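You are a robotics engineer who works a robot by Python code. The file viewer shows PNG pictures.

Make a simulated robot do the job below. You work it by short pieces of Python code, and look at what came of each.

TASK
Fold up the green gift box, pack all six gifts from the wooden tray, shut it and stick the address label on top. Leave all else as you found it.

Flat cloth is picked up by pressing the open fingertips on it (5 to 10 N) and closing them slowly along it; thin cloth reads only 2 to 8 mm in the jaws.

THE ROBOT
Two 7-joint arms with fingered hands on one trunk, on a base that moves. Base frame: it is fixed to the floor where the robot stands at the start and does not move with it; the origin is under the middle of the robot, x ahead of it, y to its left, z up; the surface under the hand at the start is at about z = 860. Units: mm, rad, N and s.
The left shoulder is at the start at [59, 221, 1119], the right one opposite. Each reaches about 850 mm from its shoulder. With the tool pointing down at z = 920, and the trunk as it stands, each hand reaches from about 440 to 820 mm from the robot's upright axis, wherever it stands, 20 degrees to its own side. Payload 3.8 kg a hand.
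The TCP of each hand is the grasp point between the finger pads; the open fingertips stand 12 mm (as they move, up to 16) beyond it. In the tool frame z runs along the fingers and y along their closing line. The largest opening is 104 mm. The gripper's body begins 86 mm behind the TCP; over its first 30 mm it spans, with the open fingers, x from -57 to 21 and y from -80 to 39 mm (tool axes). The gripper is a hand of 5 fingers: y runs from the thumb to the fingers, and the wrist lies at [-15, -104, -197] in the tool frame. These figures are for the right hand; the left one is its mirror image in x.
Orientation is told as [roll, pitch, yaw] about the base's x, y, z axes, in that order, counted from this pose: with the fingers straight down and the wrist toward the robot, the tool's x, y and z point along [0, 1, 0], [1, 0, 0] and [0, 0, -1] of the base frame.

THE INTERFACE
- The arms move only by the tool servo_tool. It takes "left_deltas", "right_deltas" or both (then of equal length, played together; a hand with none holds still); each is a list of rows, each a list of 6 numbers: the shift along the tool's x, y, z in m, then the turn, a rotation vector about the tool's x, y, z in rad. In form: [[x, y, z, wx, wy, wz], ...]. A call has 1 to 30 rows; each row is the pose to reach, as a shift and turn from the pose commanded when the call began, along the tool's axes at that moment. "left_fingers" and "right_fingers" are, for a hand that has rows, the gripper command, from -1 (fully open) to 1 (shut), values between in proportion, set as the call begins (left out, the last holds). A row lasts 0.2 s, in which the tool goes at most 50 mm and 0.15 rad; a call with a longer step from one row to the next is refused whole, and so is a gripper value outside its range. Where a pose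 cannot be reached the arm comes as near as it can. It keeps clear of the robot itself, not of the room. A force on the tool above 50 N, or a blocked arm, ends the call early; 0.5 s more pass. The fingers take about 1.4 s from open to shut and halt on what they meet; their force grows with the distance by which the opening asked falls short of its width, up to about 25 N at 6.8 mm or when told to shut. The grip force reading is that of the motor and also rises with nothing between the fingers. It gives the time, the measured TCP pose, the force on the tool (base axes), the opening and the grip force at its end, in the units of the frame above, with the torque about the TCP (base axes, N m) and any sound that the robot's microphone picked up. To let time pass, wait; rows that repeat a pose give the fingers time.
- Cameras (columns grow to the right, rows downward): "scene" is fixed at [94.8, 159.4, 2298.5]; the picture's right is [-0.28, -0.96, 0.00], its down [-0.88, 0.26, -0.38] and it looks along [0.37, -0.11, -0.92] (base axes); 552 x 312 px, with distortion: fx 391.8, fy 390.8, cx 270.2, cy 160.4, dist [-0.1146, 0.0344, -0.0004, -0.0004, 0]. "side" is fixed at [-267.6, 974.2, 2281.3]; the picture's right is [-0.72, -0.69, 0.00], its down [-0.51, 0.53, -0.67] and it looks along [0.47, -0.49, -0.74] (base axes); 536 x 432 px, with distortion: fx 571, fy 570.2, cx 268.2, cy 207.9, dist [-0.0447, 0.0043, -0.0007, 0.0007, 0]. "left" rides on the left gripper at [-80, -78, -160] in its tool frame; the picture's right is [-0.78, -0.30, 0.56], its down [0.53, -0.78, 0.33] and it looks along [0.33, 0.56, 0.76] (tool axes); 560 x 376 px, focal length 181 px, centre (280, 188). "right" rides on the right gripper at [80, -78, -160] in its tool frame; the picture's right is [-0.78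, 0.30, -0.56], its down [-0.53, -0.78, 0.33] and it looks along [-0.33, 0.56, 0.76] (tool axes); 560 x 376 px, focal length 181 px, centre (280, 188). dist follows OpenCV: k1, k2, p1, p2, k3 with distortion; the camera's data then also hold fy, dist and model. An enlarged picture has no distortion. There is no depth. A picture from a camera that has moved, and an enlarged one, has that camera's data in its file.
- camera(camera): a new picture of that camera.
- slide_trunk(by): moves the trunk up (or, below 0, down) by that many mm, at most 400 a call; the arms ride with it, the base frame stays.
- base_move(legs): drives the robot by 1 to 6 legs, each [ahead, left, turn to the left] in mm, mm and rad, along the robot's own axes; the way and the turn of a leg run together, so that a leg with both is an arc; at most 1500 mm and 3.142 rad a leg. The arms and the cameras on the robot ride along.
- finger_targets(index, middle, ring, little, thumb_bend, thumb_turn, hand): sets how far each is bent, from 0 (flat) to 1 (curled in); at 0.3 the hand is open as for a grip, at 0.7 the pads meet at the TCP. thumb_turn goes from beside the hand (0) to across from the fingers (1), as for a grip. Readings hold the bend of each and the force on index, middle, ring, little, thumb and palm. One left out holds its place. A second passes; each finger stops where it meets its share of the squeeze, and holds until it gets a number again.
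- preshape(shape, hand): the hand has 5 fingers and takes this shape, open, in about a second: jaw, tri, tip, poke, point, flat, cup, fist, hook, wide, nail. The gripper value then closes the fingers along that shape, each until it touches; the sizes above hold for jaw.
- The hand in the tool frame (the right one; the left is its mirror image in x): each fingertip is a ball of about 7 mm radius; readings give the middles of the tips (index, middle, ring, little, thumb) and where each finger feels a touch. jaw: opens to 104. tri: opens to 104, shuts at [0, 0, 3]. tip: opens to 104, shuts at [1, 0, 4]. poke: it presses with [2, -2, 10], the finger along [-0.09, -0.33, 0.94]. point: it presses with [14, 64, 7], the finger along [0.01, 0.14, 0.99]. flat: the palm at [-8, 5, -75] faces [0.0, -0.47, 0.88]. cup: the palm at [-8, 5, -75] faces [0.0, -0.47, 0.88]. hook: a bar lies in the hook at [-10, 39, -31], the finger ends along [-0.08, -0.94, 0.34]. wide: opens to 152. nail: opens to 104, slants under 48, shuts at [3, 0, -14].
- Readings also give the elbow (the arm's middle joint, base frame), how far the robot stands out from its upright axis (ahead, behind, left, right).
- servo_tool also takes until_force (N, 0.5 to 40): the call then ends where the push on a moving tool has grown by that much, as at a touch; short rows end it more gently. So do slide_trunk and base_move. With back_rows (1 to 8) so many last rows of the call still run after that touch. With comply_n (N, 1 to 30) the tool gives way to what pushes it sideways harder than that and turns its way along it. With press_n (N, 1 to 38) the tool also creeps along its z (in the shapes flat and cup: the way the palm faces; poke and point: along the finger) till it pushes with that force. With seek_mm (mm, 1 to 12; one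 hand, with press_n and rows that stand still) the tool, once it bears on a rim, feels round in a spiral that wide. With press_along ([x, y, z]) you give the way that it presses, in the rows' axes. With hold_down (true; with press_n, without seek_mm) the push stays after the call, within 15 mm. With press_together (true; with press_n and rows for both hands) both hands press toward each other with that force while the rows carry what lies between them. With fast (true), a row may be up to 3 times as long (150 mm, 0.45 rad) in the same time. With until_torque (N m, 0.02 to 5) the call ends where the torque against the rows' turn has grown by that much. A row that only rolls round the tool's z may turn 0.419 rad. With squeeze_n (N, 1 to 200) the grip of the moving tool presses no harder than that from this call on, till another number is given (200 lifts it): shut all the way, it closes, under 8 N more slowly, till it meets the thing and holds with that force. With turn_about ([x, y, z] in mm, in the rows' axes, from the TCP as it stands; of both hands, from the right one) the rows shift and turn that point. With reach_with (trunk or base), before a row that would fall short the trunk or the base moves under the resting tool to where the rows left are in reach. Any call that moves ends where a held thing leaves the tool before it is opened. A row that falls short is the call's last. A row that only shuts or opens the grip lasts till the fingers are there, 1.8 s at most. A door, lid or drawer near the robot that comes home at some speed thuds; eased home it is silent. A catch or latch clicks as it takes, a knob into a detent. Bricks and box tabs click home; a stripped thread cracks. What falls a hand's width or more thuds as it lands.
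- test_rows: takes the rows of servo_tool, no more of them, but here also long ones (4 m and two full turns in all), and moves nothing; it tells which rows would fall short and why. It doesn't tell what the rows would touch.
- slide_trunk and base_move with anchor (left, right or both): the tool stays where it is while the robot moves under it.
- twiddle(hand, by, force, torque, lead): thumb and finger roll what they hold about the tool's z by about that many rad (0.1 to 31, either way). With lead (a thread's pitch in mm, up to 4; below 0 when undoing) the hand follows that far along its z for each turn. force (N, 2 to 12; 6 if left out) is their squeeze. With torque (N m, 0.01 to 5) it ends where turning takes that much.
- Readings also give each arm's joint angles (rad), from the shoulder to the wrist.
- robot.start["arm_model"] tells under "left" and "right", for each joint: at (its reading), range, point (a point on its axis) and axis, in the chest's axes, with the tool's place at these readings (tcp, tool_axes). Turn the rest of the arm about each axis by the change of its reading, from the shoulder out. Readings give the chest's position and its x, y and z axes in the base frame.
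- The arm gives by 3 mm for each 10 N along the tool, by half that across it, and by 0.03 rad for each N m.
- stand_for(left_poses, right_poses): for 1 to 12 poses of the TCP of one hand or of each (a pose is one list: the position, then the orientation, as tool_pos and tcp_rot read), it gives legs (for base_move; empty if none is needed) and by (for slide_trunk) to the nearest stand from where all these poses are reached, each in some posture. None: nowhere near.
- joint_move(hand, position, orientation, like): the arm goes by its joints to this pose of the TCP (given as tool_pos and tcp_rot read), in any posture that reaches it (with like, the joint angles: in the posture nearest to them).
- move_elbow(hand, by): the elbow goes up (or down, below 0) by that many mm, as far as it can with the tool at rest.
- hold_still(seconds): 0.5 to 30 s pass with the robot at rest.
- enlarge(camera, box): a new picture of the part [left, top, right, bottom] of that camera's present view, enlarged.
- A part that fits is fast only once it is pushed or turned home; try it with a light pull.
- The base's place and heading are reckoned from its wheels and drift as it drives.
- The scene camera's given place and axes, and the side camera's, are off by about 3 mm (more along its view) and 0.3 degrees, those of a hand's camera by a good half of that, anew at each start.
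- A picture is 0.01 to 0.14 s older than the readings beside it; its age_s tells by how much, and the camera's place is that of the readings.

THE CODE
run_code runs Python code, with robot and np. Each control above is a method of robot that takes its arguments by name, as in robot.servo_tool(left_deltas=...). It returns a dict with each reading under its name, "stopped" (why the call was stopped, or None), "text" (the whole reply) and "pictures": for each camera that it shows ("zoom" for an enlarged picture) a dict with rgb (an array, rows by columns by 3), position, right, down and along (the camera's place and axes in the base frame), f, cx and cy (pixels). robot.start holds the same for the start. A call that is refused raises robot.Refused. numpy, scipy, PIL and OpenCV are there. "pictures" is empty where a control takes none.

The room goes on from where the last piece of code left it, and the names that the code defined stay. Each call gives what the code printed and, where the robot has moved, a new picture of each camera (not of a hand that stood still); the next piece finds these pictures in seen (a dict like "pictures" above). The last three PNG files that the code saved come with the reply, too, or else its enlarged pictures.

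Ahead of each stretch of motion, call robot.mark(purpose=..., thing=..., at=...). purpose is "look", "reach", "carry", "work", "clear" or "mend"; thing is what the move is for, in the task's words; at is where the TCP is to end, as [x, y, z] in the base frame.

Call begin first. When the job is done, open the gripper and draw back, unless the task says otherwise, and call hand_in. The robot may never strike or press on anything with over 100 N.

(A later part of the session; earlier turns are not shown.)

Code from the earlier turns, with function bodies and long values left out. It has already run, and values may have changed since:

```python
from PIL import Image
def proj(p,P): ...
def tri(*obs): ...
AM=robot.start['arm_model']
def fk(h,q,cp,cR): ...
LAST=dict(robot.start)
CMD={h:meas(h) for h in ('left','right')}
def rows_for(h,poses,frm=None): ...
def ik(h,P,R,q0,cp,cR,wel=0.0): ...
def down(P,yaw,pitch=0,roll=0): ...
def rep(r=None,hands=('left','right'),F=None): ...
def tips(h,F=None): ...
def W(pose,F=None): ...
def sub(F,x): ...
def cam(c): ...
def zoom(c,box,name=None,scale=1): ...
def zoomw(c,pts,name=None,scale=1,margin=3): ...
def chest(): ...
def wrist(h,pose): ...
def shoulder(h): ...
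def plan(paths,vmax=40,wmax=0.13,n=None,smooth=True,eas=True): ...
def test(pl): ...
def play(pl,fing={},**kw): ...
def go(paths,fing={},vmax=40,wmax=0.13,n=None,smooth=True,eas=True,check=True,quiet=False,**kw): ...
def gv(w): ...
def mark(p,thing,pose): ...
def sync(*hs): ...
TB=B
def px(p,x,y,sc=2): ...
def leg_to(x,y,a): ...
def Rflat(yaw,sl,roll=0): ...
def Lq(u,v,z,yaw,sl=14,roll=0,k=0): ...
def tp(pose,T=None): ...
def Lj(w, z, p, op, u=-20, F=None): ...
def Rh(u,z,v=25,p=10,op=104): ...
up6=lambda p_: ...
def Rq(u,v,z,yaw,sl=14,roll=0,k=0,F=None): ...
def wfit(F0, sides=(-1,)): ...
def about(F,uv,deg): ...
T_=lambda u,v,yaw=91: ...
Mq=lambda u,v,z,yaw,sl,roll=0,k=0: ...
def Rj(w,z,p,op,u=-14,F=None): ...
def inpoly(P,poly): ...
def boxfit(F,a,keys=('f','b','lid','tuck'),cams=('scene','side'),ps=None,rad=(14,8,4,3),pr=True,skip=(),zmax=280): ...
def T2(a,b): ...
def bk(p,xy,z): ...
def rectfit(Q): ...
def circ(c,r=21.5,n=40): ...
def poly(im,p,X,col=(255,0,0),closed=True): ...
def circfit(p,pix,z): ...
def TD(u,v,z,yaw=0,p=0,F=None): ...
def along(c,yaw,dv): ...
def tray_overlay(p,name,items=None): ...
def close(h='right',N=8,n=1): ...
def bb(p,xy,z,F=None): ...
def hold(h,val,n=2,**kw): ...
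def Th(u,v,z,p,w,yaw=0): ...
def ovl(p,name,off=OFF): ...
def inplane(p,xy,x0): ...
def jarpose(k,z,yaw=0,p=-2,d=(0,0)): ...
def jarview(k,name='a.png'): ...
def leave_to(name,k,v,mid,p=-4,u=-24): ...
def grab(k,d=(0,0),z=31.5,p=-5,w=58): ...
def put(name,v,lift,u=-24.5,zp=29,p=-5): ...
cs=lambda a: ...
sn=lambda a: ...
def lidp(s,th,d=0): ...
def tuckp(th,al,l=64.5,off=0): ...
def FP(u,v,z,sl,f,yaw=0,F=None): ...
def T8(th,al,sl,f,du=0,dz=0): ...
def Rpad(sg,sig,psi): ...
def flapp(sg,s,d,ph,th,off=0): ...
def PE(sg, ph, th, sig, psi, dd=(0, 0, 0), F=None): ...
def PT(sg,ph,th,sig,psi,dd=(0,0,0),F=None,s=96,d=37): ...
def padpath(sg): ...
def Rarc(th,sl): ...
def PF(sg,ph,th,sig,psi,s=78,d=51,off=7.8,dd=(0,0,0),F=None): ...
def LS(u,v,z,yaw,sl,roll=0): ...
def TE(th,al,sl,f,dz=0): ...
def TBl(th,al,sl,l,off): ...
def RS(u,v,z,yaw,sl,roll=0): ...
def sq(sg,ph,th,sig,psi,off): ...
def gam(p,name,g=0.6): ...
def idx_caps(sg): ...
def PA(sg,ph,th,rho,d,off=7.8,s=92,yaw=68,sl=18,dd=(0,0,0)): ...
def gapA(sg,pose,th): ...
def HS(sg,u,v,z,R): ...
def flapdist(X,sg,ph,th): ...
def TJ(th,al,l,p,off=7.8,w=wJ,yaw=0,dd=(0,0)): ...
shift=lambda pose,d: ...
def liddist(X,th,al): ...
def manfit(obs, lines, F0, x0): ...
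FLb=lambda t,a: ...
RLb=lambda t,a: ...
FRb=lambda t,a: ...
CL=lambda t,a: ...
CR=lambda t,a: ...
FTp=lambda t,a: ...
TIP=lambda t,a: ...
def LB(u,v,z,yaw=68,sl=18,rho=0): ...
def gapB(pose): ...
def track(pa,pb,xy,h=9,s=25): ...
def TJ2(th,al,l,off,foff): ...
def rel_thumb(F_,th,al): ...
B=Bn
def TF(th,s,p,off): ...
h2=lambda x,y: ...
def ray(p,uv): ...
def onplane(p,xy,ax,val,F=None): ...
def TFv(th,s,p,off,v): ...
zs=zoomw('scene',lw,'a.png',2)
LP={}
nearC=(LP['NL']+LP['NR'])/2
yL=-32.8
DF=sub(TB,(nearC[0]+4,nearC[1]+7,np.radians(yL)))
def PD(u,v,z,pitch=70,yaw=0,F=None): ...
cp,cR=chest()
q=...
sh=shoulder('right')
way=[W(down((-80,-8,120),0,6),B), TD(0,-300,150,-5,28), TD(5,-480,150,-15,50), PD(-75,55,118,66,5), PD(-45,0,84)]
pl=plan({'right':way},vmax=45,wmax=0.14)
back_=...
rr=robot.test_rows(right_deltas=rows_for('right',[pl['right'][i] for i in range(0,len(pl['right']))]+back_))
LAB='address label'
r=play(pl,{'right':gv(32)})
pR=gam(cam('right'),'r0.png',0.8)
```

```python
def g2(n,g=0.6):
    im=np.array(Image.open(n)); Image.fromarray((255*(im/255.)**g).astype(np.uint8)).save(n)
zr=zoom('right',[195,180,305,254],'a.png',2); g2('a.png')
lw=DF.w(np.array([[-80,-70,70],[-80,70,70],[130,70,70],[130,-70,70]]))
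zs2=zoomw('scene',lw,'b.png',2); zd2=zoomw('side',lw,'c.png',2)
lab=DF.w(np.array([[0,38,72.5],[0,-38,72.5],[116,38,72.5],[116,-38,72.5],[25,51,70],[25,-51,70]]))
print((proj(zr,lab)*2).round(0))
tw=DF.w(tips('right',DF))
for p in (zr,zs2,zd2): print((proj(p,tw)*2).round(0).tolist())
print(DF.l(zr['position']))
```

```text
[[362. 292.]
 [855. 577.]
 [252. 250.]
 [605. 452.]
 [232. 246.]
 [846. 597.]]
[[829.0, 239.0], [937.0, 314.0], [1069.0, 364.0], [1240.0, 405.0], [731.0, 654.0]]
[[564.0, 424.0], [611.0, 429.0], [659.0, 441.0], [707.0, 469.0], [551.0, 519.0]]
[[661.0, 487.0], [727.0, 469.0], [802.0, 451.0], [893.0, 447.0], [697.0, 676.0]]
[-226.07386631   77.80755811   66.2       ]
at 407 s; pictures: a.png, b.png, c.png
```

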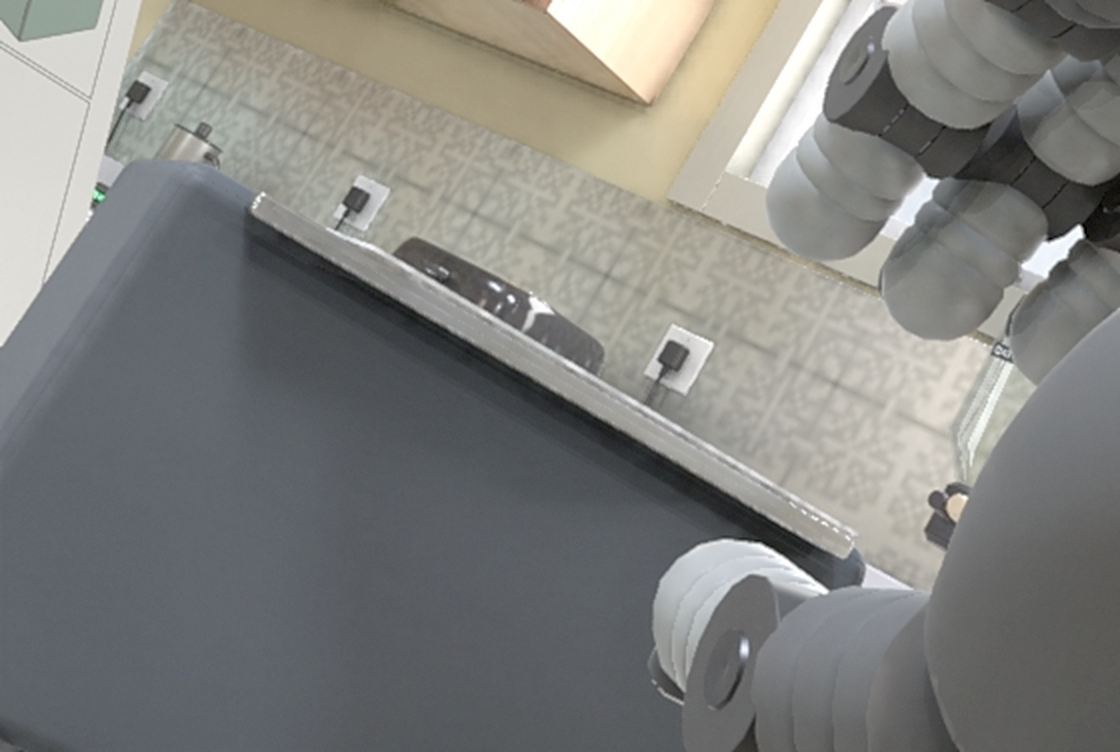

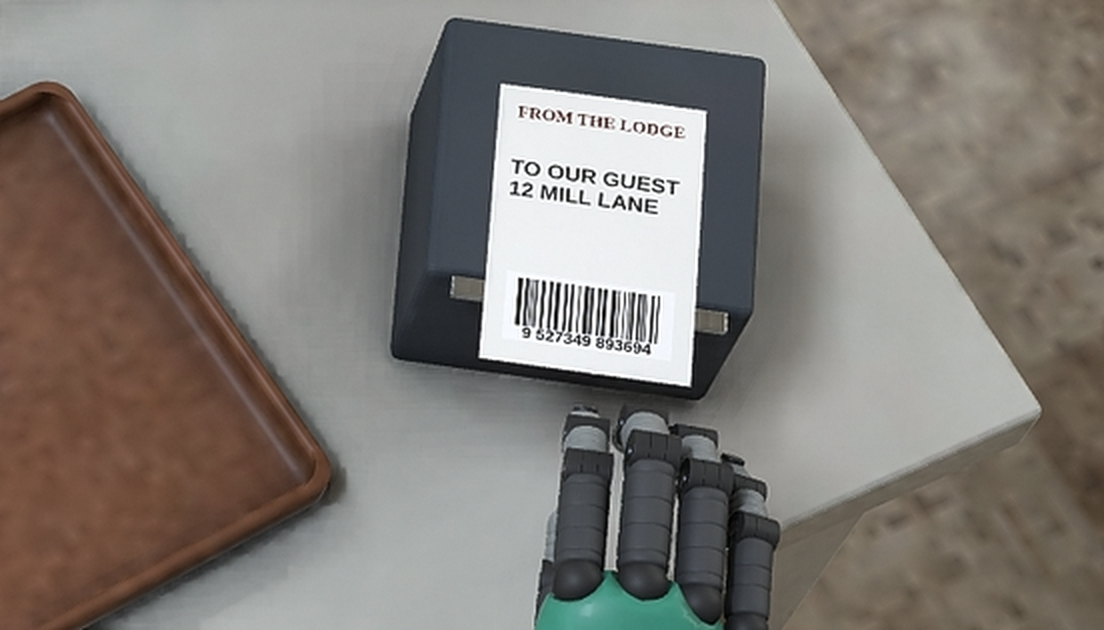

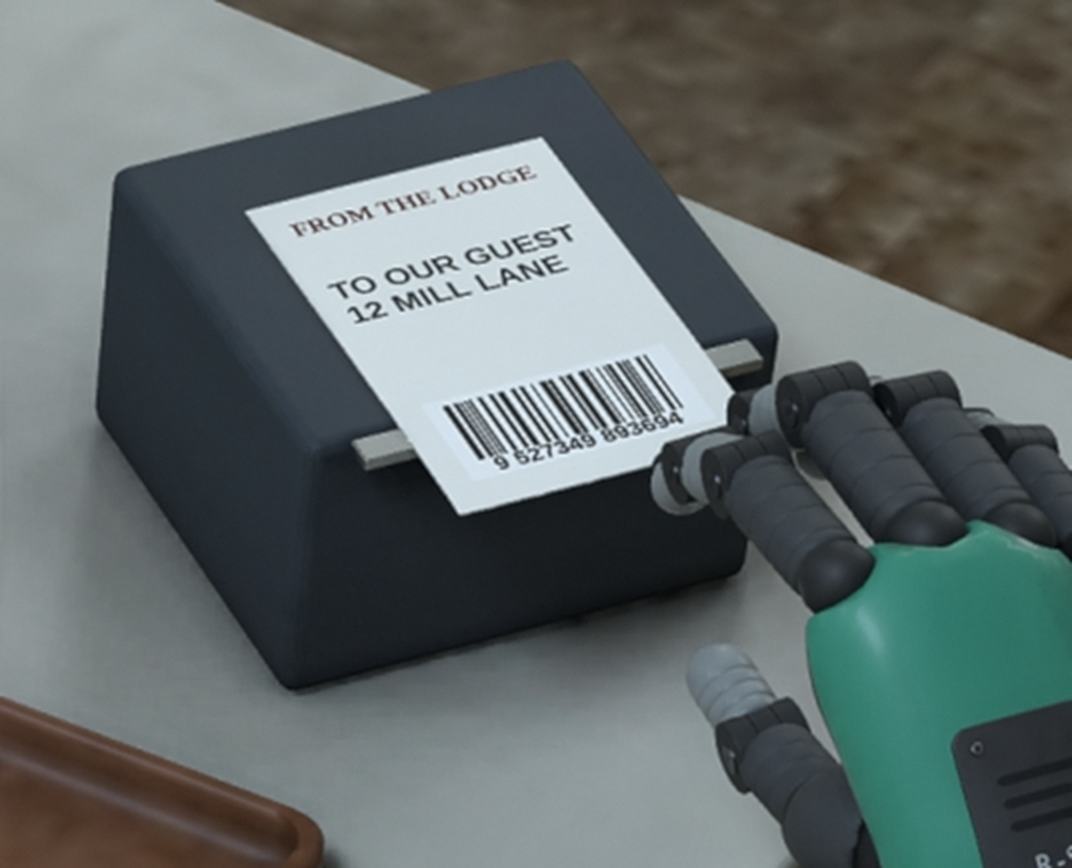

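```python
Xi,res=tri(px(zs2,585,421),px(zd2,678,488)); print('index fixedcam',DF.l(Xi).round(1),res,'robot',tips('right',DF)[0].round(1))
Xn,res=tri(px(zs2,479,358),px(zd2,460,515)); print('NL fixedcam',DF.l(Xn).round(1),res)
print('NL relative to index, robot frame',(DF.l(Xn)-DF.l(Xi)+tips('right',DF)[0]).round(1))
for nm,xy,u_ in (('index',(823,205),-36.7),('mid',(942,282),-36),('thumb',(718,605),-53.4),('barL top',(260,195),25),('barR top',(858,535),25),('labNL',(385,255),0)):
    print(nm,onplane(zr,xy,0,u_,DF))
print('dispenser foot',onplane(pR,(514,555),2,0,DF),onplane(pR,(364,488),2,0,DF),onplane(pR,(514,555),0,34,DF))
```

```text
index fixedcam [-30.2  -5.3  93.8] [0.2 0.2] robot [-36.7   3.3 101.9]
NL fixedcam [ 0.9 30.3 72.1] [0.6 0.6]
NL relative to index, robot frame [-5.6 38.9 80.2]
index [-36.7   5.9 104.8]
mid [-36.  -11.9 105.1]
thumb [-53.4   1.2  62.1]
barL top [25.  51.5 77.3]
barR top [ 25.  -48.   78.7]
labNL [ 0.  38.  77.6]
dispenser foot [ 67.3 -71.4   0. ] [62.5 58.1  0. ] [ 34.  -54.4   7.5]
at 407 s; pictures: none, as the robot has not moved
```

```python
sync('right')
gp=PD(10.5,0,76,74)
mark('reach',LAB,gp)
r=go({'right':[PD(-15,-0.5,77.5,73),gp]},vmax=20,until_force=None) if False else go({'right':[PD(-15,-0.5,77.5,73),gp]},vmax=20,quiet=True)
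rep(r,('right',),F=DF); print(tips('right',DF).round(1))
zr=zoom('right',[195,180,305,254],'a.png',2); g2('a.png')
zs2=zoomw('scene',lw,'b.png',2); zd2=zoomw('side',lw,'c.png',2)
```

```text
t=407.7 stopped=None | right joints allow a turn about the tool's z of: [1.047, -1.745]
  right box [11.2  0.8 77.3] err [0.7 0.8 1.3] 0.3 F [ 0.7 -0.3 -0.1] w 34.0 ff [0.1, 0.1, 0.1, 0.1, 0.0, 0.0] q [ 1.27  1.53 -1.77  1.75 -0.97 -1.26  2.51]
[[ 21.4   6.2  98.4]
 [ 21.9 -10.2  98. ]
 [ 17.9 -26.5 100.6]
 [  6.8 -42.6 104.4]
 [  8.    0.8  54. ]]
at 408 s; pictures: scene, right, side, a.png, b.png, c.png
```

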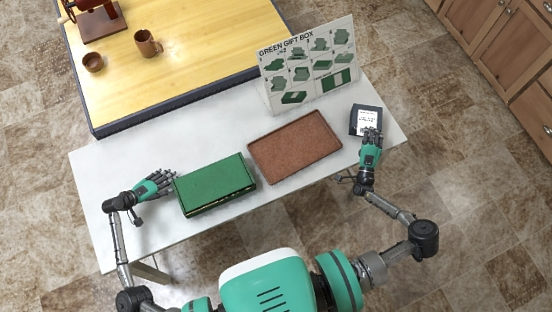

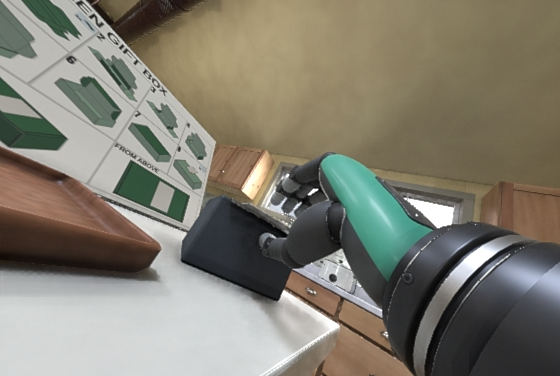

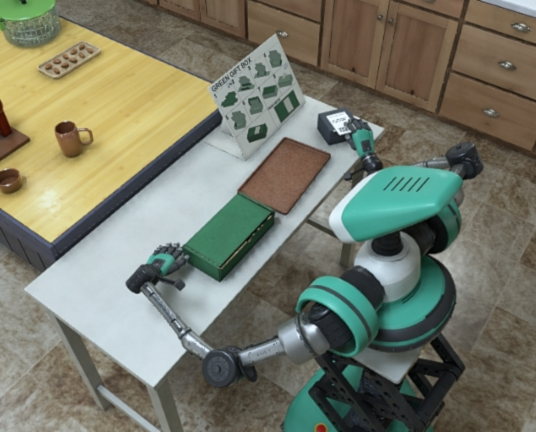

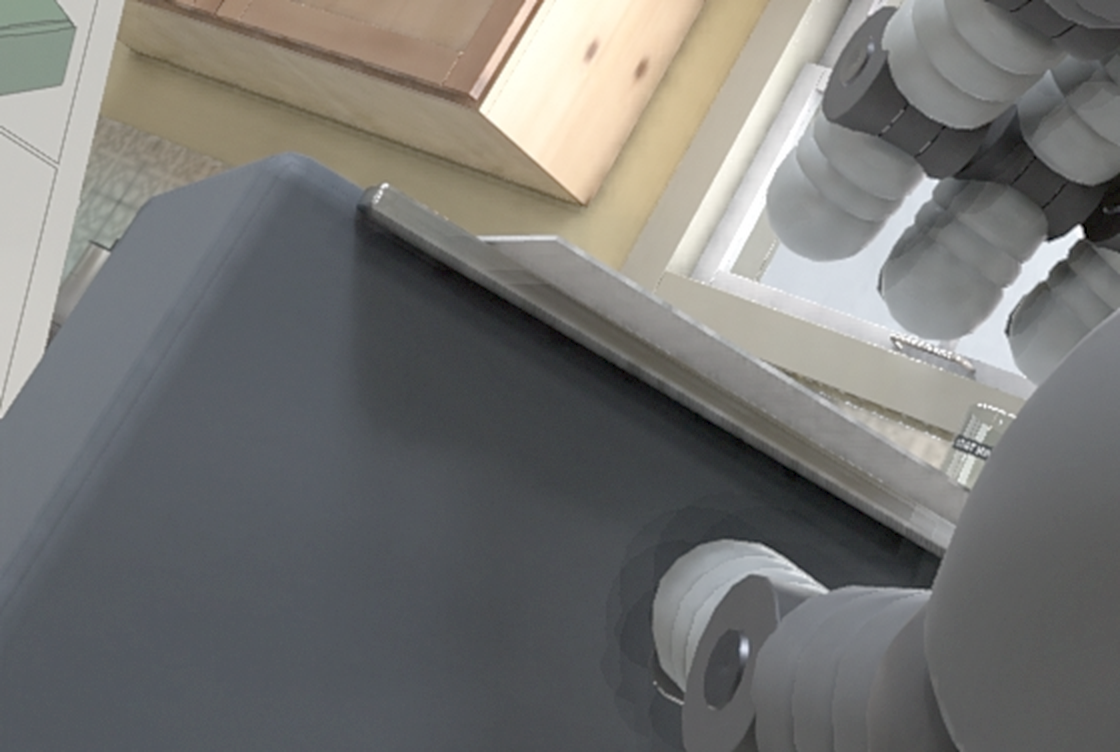

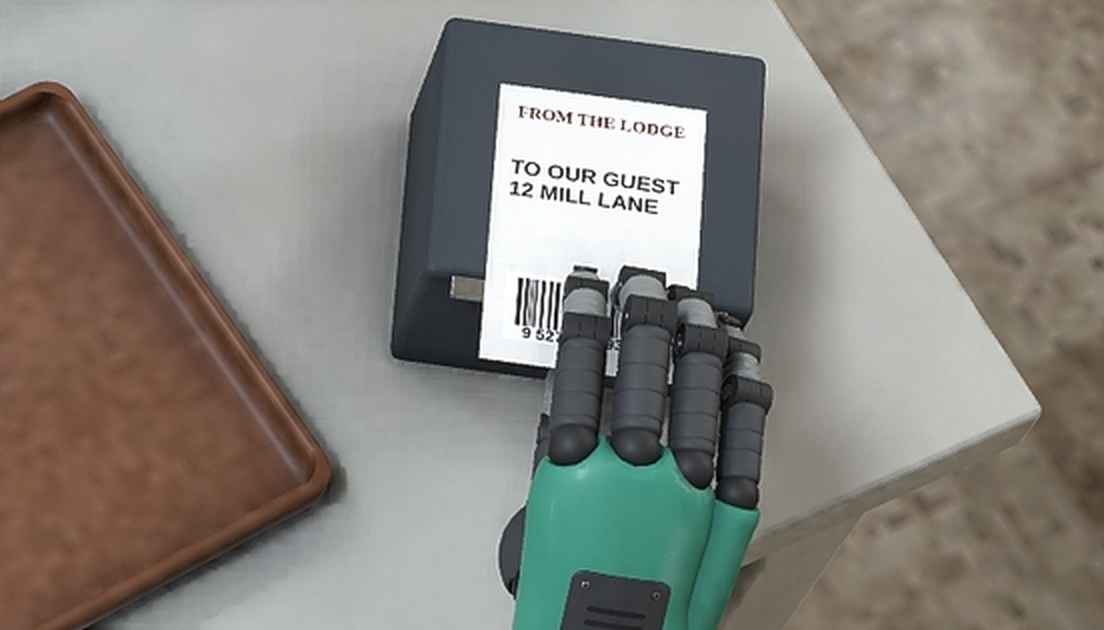

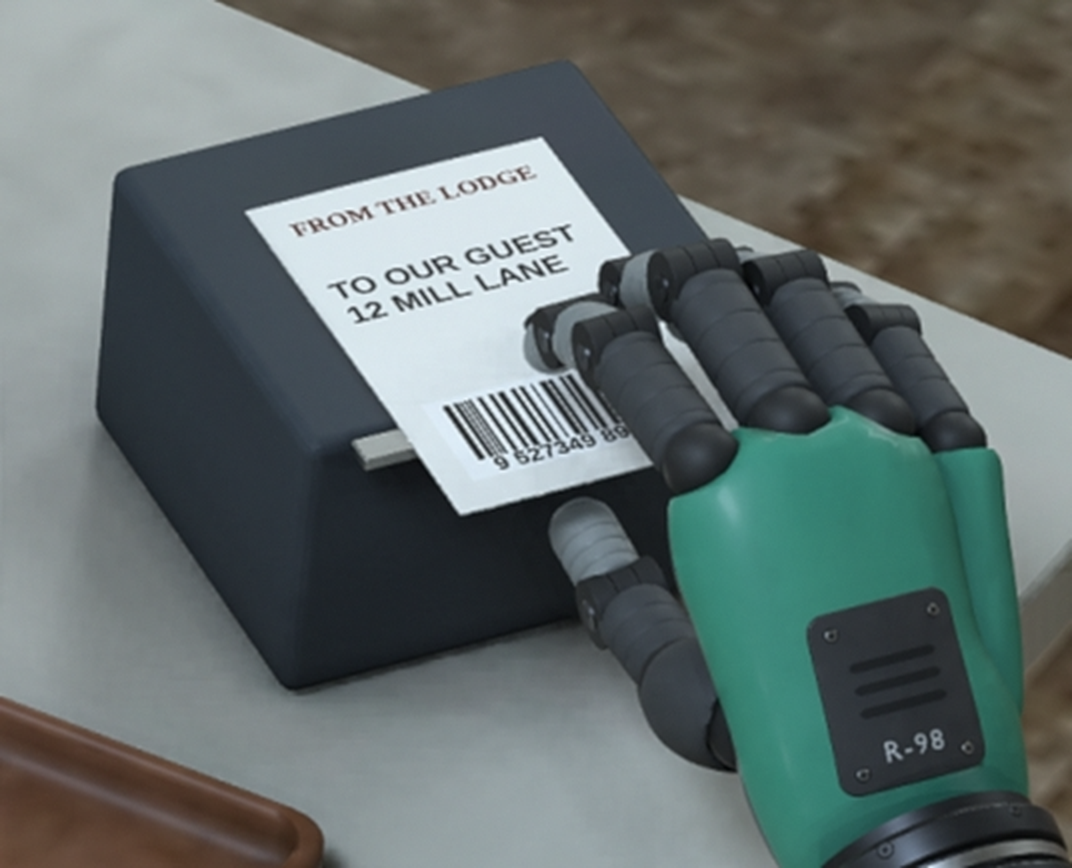

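```python
print('NL',onplane(zr,(557,237),1,40,DF),onplane(zr,(557,237),1,38,DF),onplane(zr,(557,237),0,0,DF))
print('index',onplane(zr,(823,205),0,21.4,DF),'thumb',onplane(zr,(718,605),0,8,DF))
print('barL',onplane(zr,(385,186),1,51.5,DF))
Xi,res=tri(px(zs2,585,283),px(zd2,551,345)); print('index fixedcam',DF.l(Xi).round(1),res)
print('thumb on side ray',onplane(zd2,(581,530),2,54-4,DF),onplane(zd2,(581,530),2,54-8,DF), 'index',onplane(zd2,(551,345),2,98.4-4,DF),onplane(zd2,(460,515),2,72.5,DF))
```

```text
NL [-4.2 40.  77. ] [ 3.6 38.  78.5] [ 0.  38.9 77.8]
index [ 21.4   8.5 100.4] thumb [ 8.   4.2 56.3]
barL [21.  51.5 77.1]
index fixedcam [26.3 -2.4 91.8] [0.3 0.3]
thumb on side ray [ 9.6 -6.  50. ] [13.6 -8.5 46. ] index [23.8 -0.6 94.4] [ 0.9 30.9 72.5]
at 408 s; pictures: none, as the robot has not moved
```

```python
r=close('right',8); rep(r,('right',),F=DF); print(tips('right',DF).round(1), LAST['right_touch'])
zr=zoom('right',[195,180,305,254],'a.png',2); g2('a.png')
zs2=zoomw('scene',lw,'b.png',2); zd2=zoomw('side',lw,'c.png',2)
```

```text
w 0.0 gf 8.0 [3.3, 2.7, 0.7, 0.0, 3.3, 0.1] F [0.6, 0.2, 0.5] None
t=409.8 stopped=None | right joints allow a turn about the tool's z of: [1.047, -1.745]
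  right box [11.4  0.9 77.6] err [0.9 0.9 1.6] 0.2 F [0.5 0.4 0.5] w 0.0 ff [3.3, 2.7, 0.7, 0.0, 3.3, 0.1] q [ 1.27  1.53 -1.77  1.75 -0.97 -1.26  2.51]
[[ 17.3   6.4  81.6]
 [ 16.7 -10.2  81.2]
 [ 12.4 -25.9  81.6]
 [  0.1 -42.3  83.2]
 [ 11.4   1.5  69.4]] [[5.9, -0.1, 5.2], [-10.3, -0.2, 4.9], [-27.2, -1.4, 2.3], None, [-0.1, -2.3, 1.6]]
at 410 s; pictures: scene, right, side, a.png, b.png, c.png
```

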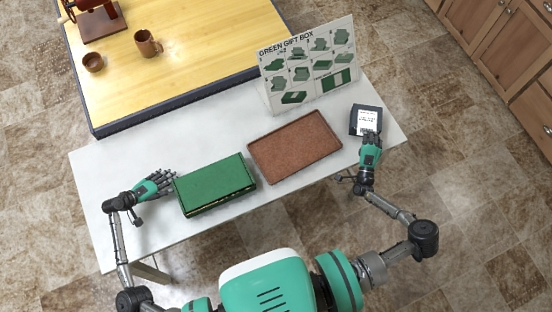

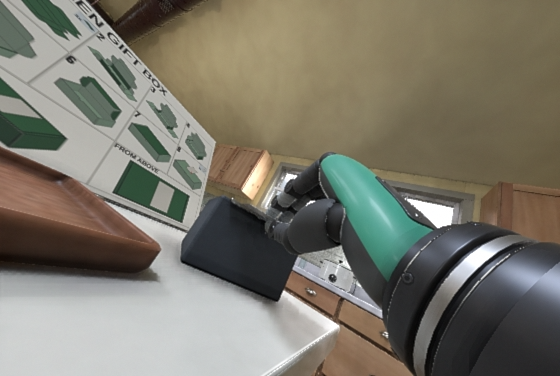

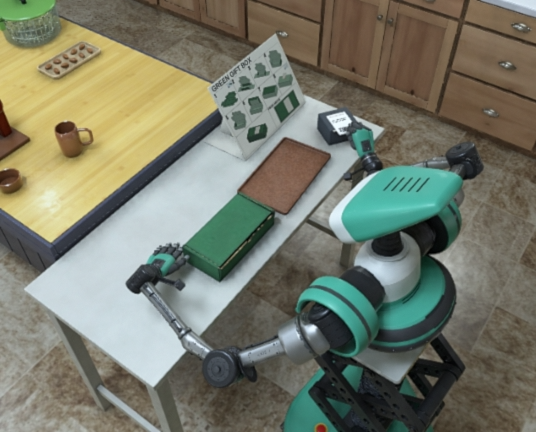

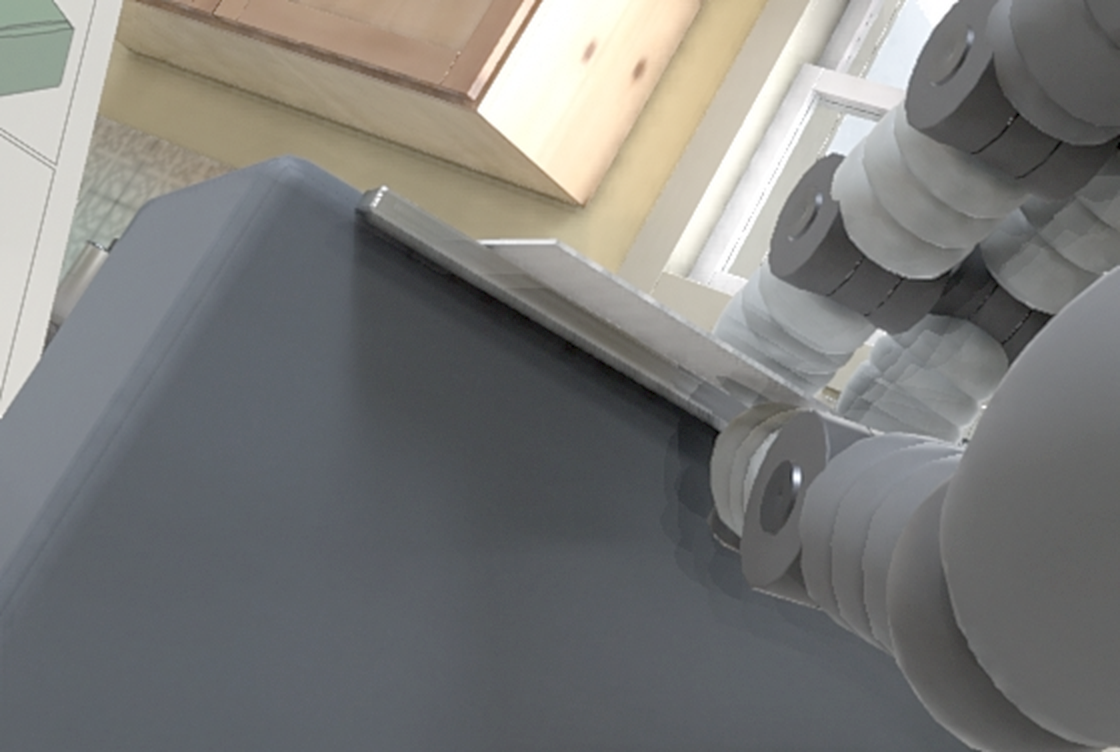

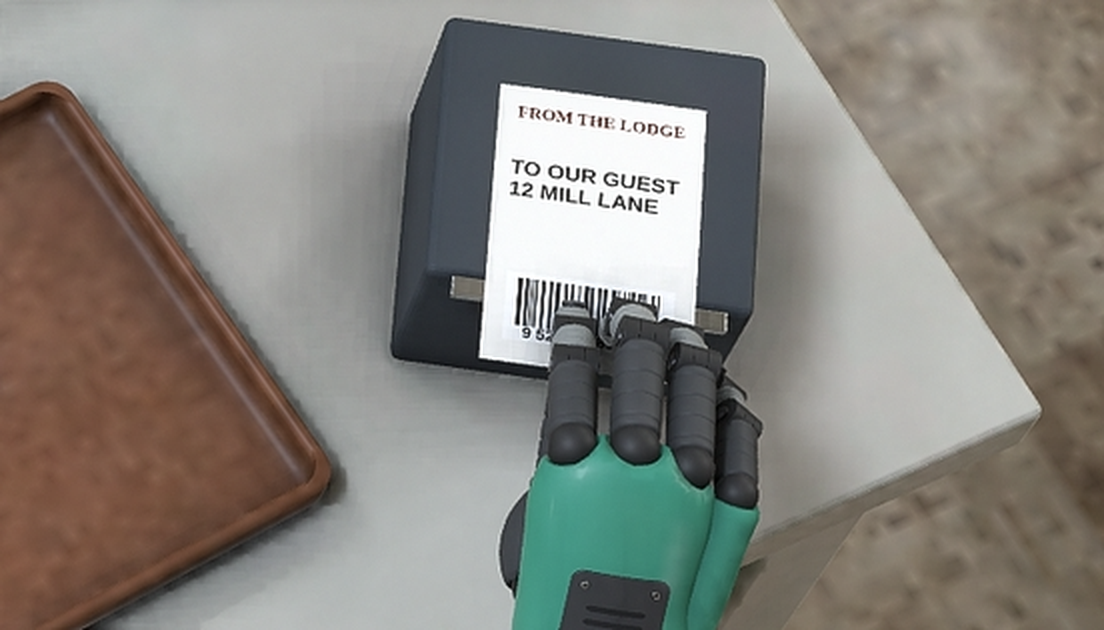

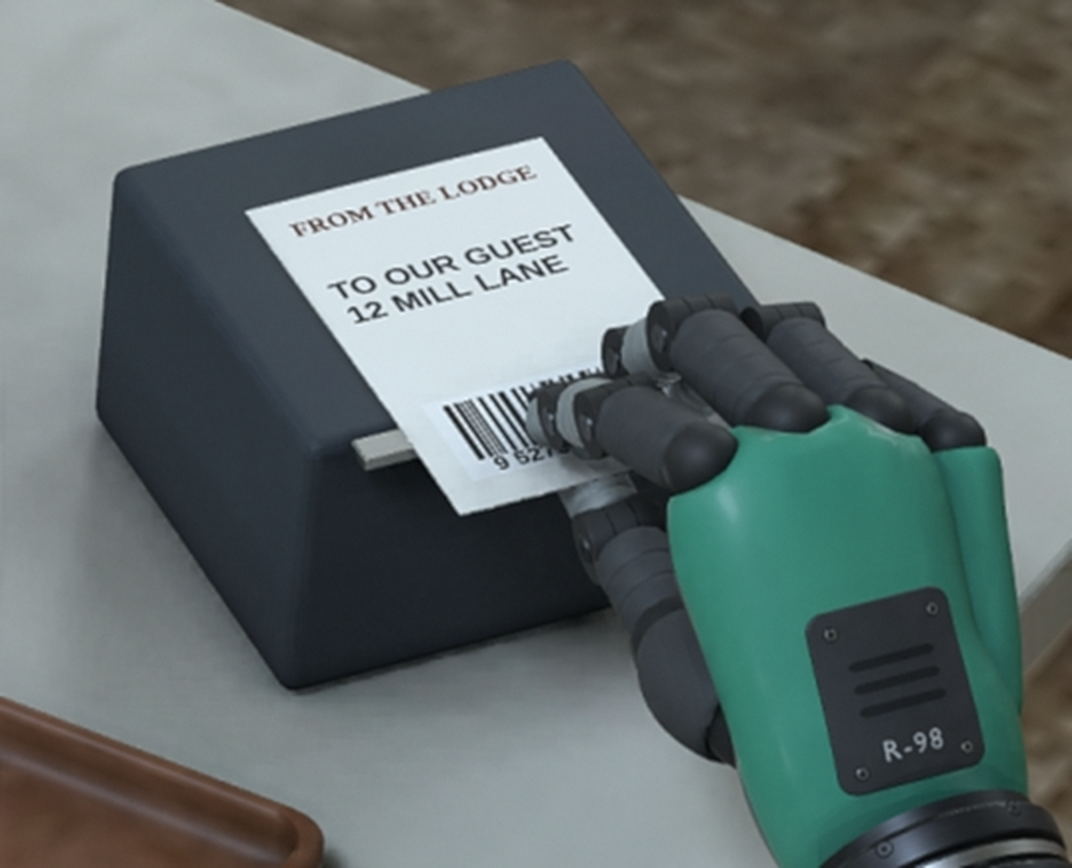

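```python
up_=[shift(CMD['right'],B.R.T@DF.R@np.array(d)) for d in ((-3,0,12),(-14,0,42),(-22,0,68))]
pl=plan({'right':up_},vmax=10,eas=False); print(len(pl['right']),test(pl))
mark('work',LAB,pl['right'][-1])
r=play(pl,until_force=8,squeeze_n=10); rep(r,('right',),F=DF); print(tips('right',DF).round(1), LAST['right_touch'])
zr=zoom('right',[170,170,330,278],'a.png',2); g2('a.png')
lw2=DF.w(np.array([[-60,-70,130],[-60,70,130],[130,70,70],[130,-70,70]]))
zs2=zoomw('scene',lw2,'b.png',2); zd2=zoomw('side',lw2,'c.png',2)
```

```text
8 True
t=413.0 stopped=None | right joints allow a turn about the tool's z of: [1.222, -2.618]
  right box [-11.    0.5 143.6] err [ 0.5  0.5 -0.4] 0.2 F [ 0.3 -0.3  0. ] w 0.0 ff [5.0, 2.8, 0.1, 0.0, 7.7, 0.1] q [ 1.32  1.71 -1.67  1.97 -0.91 -1.16  2.38]
[[-6.000e+00  6.900e+00  1.464e+02]
 [-5.400e+00 -1.000e+01  1.475e+02]
 [-1.100e+01 -2.650e+01  1.478e+02]
 [-2.320e+01 -4.290e+01  1.480e+02]
 [-1.050e+01 -1.000e-01  1.368e+02]] [[6.9, -0.5, 3.7], [-9.5, -0.8, 3.5], None, None, [0.2, -0.7, 3.0]]
at 413 s; pictures: scene, right, side, a.png, b.png, c.png
```

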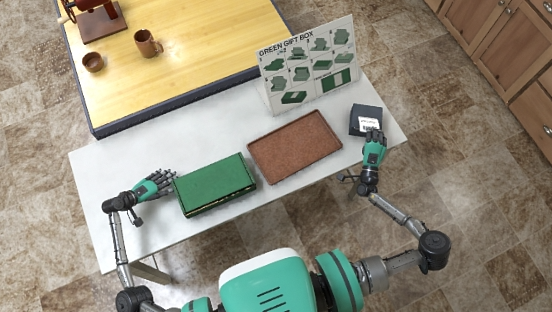

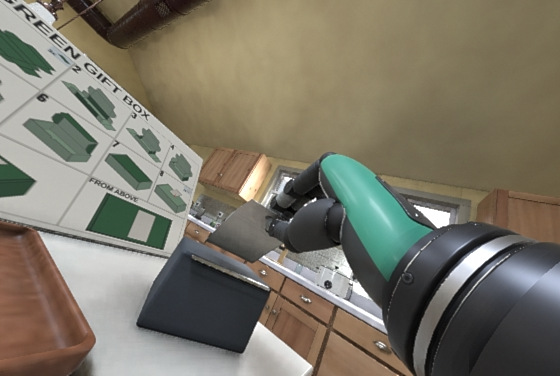

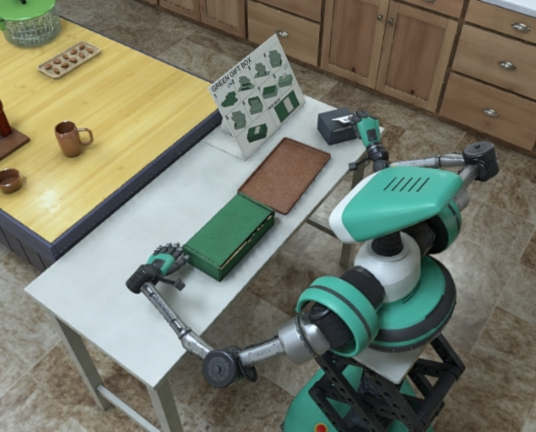

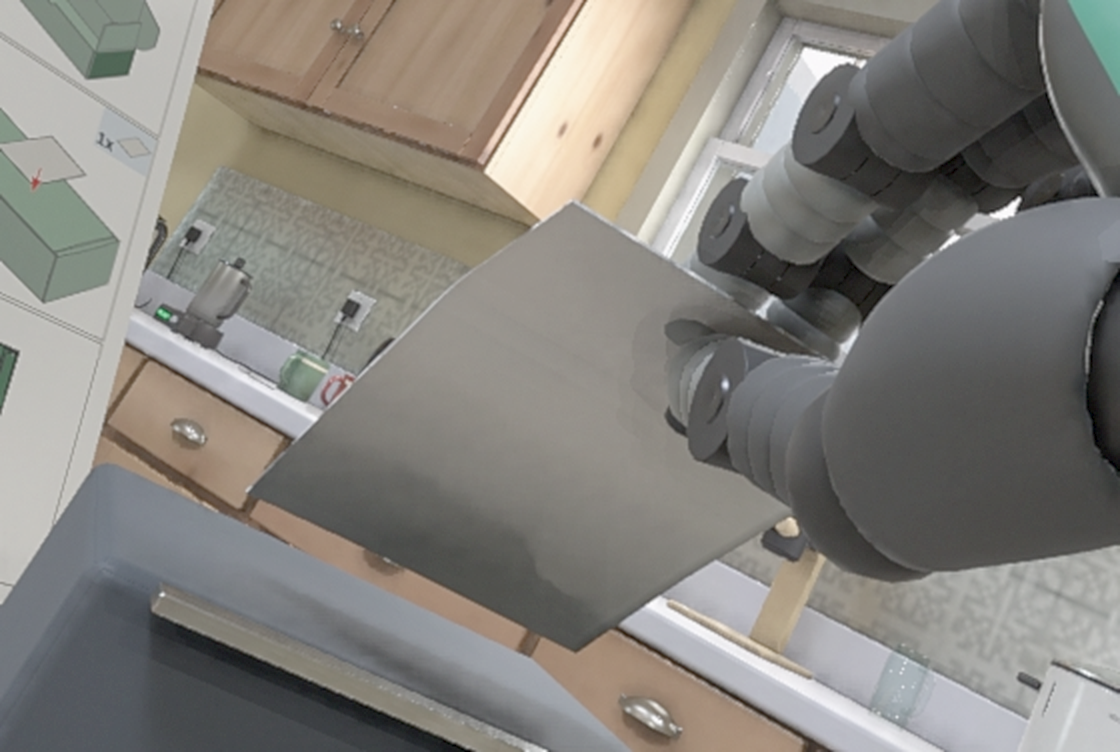

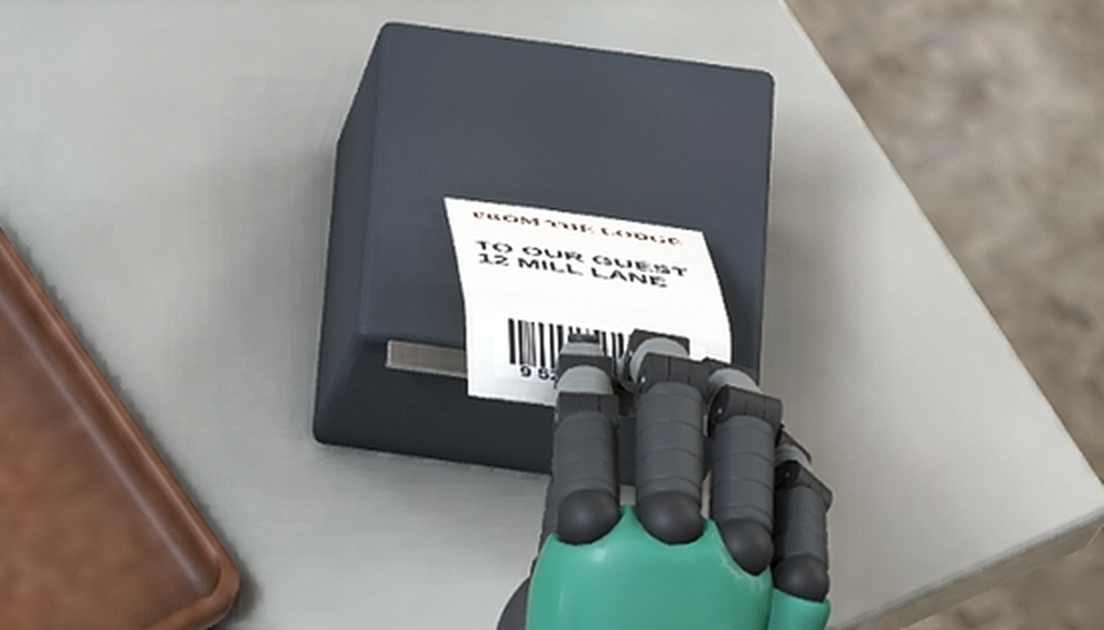

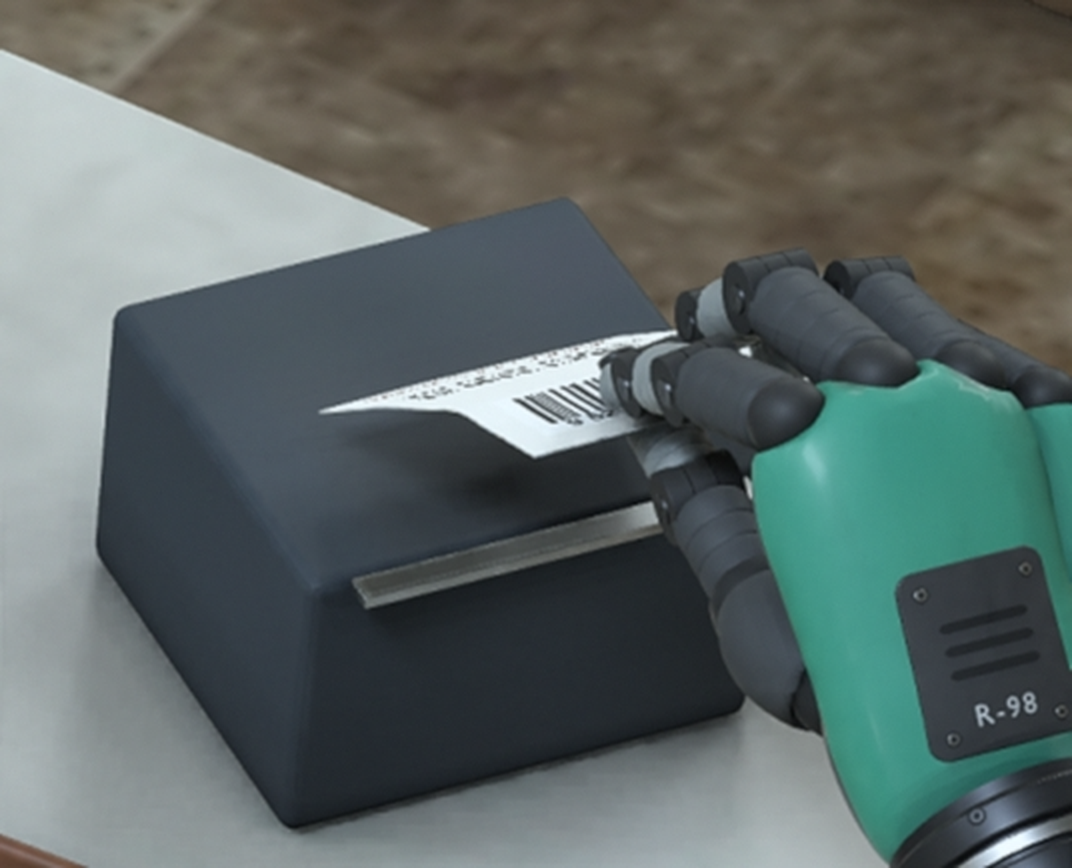

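```python
off=np.array([-2,7.5,2.5])   # fixed-camera coords -> hand coords here
for nm,a_,b_,c_ in (('FL',(444,197),(320,412),(250,491)),('NL',(469,396),(535,457),(573,201)),('bend',(464,315),(462,413),None)):
    X,res=tri(px(zs2,*a_),px(zd2,*b_)); print(nm,(DF.l(X)+off).round(1),res, onplane(zr,c_,1,39,DF) if c_ else '')
print('FR',onplane(zr,(578,650),1,-37,DF),onplane(zs2,(702,232),1,-37-7.5,DF)+off)
for xy in ((573,201),(530,228),(470,272),(400,338),(330,408),(250,491)): print(onplane(zr,xy,1,39,DF))
print('dispenser',bk(zs2,(314,440),0).round(1),bk(zs,(395,460),0).round(1))
```

```text
FL [74.5 38.3 86.6] [0. 0.] [78.4 39.  90.3]
NL [-23.4  38.  147.4] [0.7 0.7] [-25.6  39.  148.2]
bend [  8.5  38.9 135.8] [0.6 0.6] 
FR [ 79.7 -37.   89.7] [ 70.4 -37.   93.2]
[-25.6  39.  148.2]
[-12.2  39.  144.6]
[  7.4  39.  137.6]
[ 28.3  39.  125.3]
[ 50.5  39.  110.4]
[78.4 39.  90.3]
dispenser [  30.9 -702.2    0. ] [  30.3 -702.5    0. ]
at 413 s; pictures: none, as the robot has not moved
```

```python
bw_=B.w(np.array([[-110,-170,0],[-110,170,0],[110,170,100],[110,-170,100]]))
zb1=zoomw('scene',bw_,'a.png',2); zb2=zoomw('side',bw_,'b.png',2)
sync('right','left')
VL=-19.4
def RB(u,z,pitch=74,v=VL,yaw=0): return PD(u,v,z,pitch,yaw,B)
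wayR=[TD(-5,-640,168,-27,74),TD(30,-500,172,-15,74),TD(35,-340,170,-5,74),RB(-22,158,v=-90),RB(-30,146)]
print(tips('left').round(1))
mt=tips('left')[1]
wayL=[shift(CMD['left'],(7,4,30)),LS(mt[0]-8,mt[1]-6,118,-73,22,2),LS(52,62,118,-80,26,6)]
plR=plan({'right':wayR},vmax=38); n=len(plR['right']); print(n)
plL=plan({'left':wayL},vmax=20,n=10); plL['left']=[CMD['left']]*(n-len(plL['left']))+plL['left']
pl={**plR,**plL}; print(test(pl))
FTl=np.array(LAST['left_fingertips'])
for (P,R),(Pl,Rl_) in zip(pl['right'],pl['left']):
    print(B.l(P).round(),round(np.linalg.norm(wrist('right',(P,R))-sh)),'| L',B.l(Pl+FTl@Rl_.T).round()[[0,1,4]].tolist())
pp=LS(47,VL,81.5,-80,26,6); print(B.l(pp[0]+FTl@pp[1].T).round(1), B.l(pp[0]+pp[1]@np.array([-80,-78,-160])).round())
print(robot.test_rows(left_deltas=rows_for('left',[wayL[1],wayL[2],pp,LS(-55,VL,81.5,-80,26,6)]))['text'])
```

```text
[[ 82.7 121.7  37. ]
 [106.6 122.6  31.7]
 [123.2 140.2  35.2]
 [135.7 169.2  43.5]
 [ 38.7 152.4  49.8]]
18
True
[ -72. -586.  151.] 386 | L [[83.0, 122.0, 37.0], [107.0, 123.0, 32.0], [39.0, 152.0, 50.0]]
[ -59. -555.  162.] 372 | L [[83.0, 122.0, 37.0], [107.0, 123.0, 32.0], [39.0, 152.0, 50.0]]
[ -48. -521.  168.] 361 | L [[83.0, 122.0, 37.0], [107.0, 123.0, 32.0], [39.0, 152.0, 50.0]]
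[ -38. -487.  170.] 353 | L [[83.0, 122.0, 37.0], [107.0, 123.0, 32.0], [39.0, 152.0, 50.0]]
[ -28. -452.  171.] 347 | L [[83.0, 122.0, 37.0], [107.0, 123.0, 32.0], [39.0, 152.0, 50.0]]
[ -19. -418.  172.] 342 | L [[83.0, 122.0, 37.0], [107.0, 123.0, 32.0], [39.0, 152.0, 50.0]]
[ -13. -382.  172.] 337 | L [[83.0, 122.0, 37.0], [107.0, 123.0, 32.0], [39.0, 152.0, 50.0]]
[  -9. -347.  172.] 332 | L [[83.0, 122.0, 37.0], [107.0, 123.0, 32.0], [39.0, 152.0, 50.0]]
[  -7. -311.  172.] 328 | L [[86.0, 123.0, 46.0], [110.0, 124.0, 41.0], [42.0, 154.0, 59.0]]
[  -6. -275.  171.] 325 | L [[89.0, 126.0, 63.0], [113.0, 126.0, 57.0], [46.0, 156.0, 76.0]]
[  -6. -239.  170.] 324 | L [[89.0, 125.0, 80.0], [113.0, 126.0, 74.0], [45.0, 156.0, 93.0]]
[  -7. -203.  169.] 326 | L [[86.0, 124.0, 96.0], [110.0, 124.0, 90.0], [43.0, 156.0, 109.0]]
[ -11. -167.  167.] 328 | L [[82.0, 122.0, 111.0], [106.0, 121.0, 106.0], [40.0, 154.0, 125.0]]
[ -16. -132.  163.] 332 | L [[72.0, 117.0, 124.0], [96.0, 115.0, 118.0], [32.0, 152.0, 139.0]]
[-21. -97. 159.] 340 | L [[57.0, 101.0, 125.0], [81.0, 99.0, 120.0], [18.0, 138.0, 140.0]]
[-25. -61. 154.] 354 | L [[44.0, 86.0, 124.0], [67.0, 82.0, 119.0], [6.0, 123.0, 140.0]]
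[-28. -33. 149.] 367 | L [[33.0, 73.0, 123.0], [57.0, 69.0, 118.0], [-3.0, 112.0, 139.0]]
[-30. -19. 146.] 374 | L [[28.0, 67.0, 122.0], [52.0, 63.0, 118.0], [-8.0, 106.0, 138.0]]
[[ 22.9 -14.3  85.8]
 [ 46.6 -18.8  81.4]
 [ 66.8  -6.8  88.1]
 [ 85.5  16.5 101.3]
 [-12.8  24.5 101.9]] [-80. 155. 207.]
every row is in reach
left fingertips at the last pose, as now bent (base frame): [[541.0, 208.0, 946.0], [566.0, 207.0, 941.0], [584.0, 221.0, 948.0], [598.0, 248.0, 962.0], [500.0, 241.0, 963.0]]
at 413 s; pictures: scene, side, a.png, b.png
```

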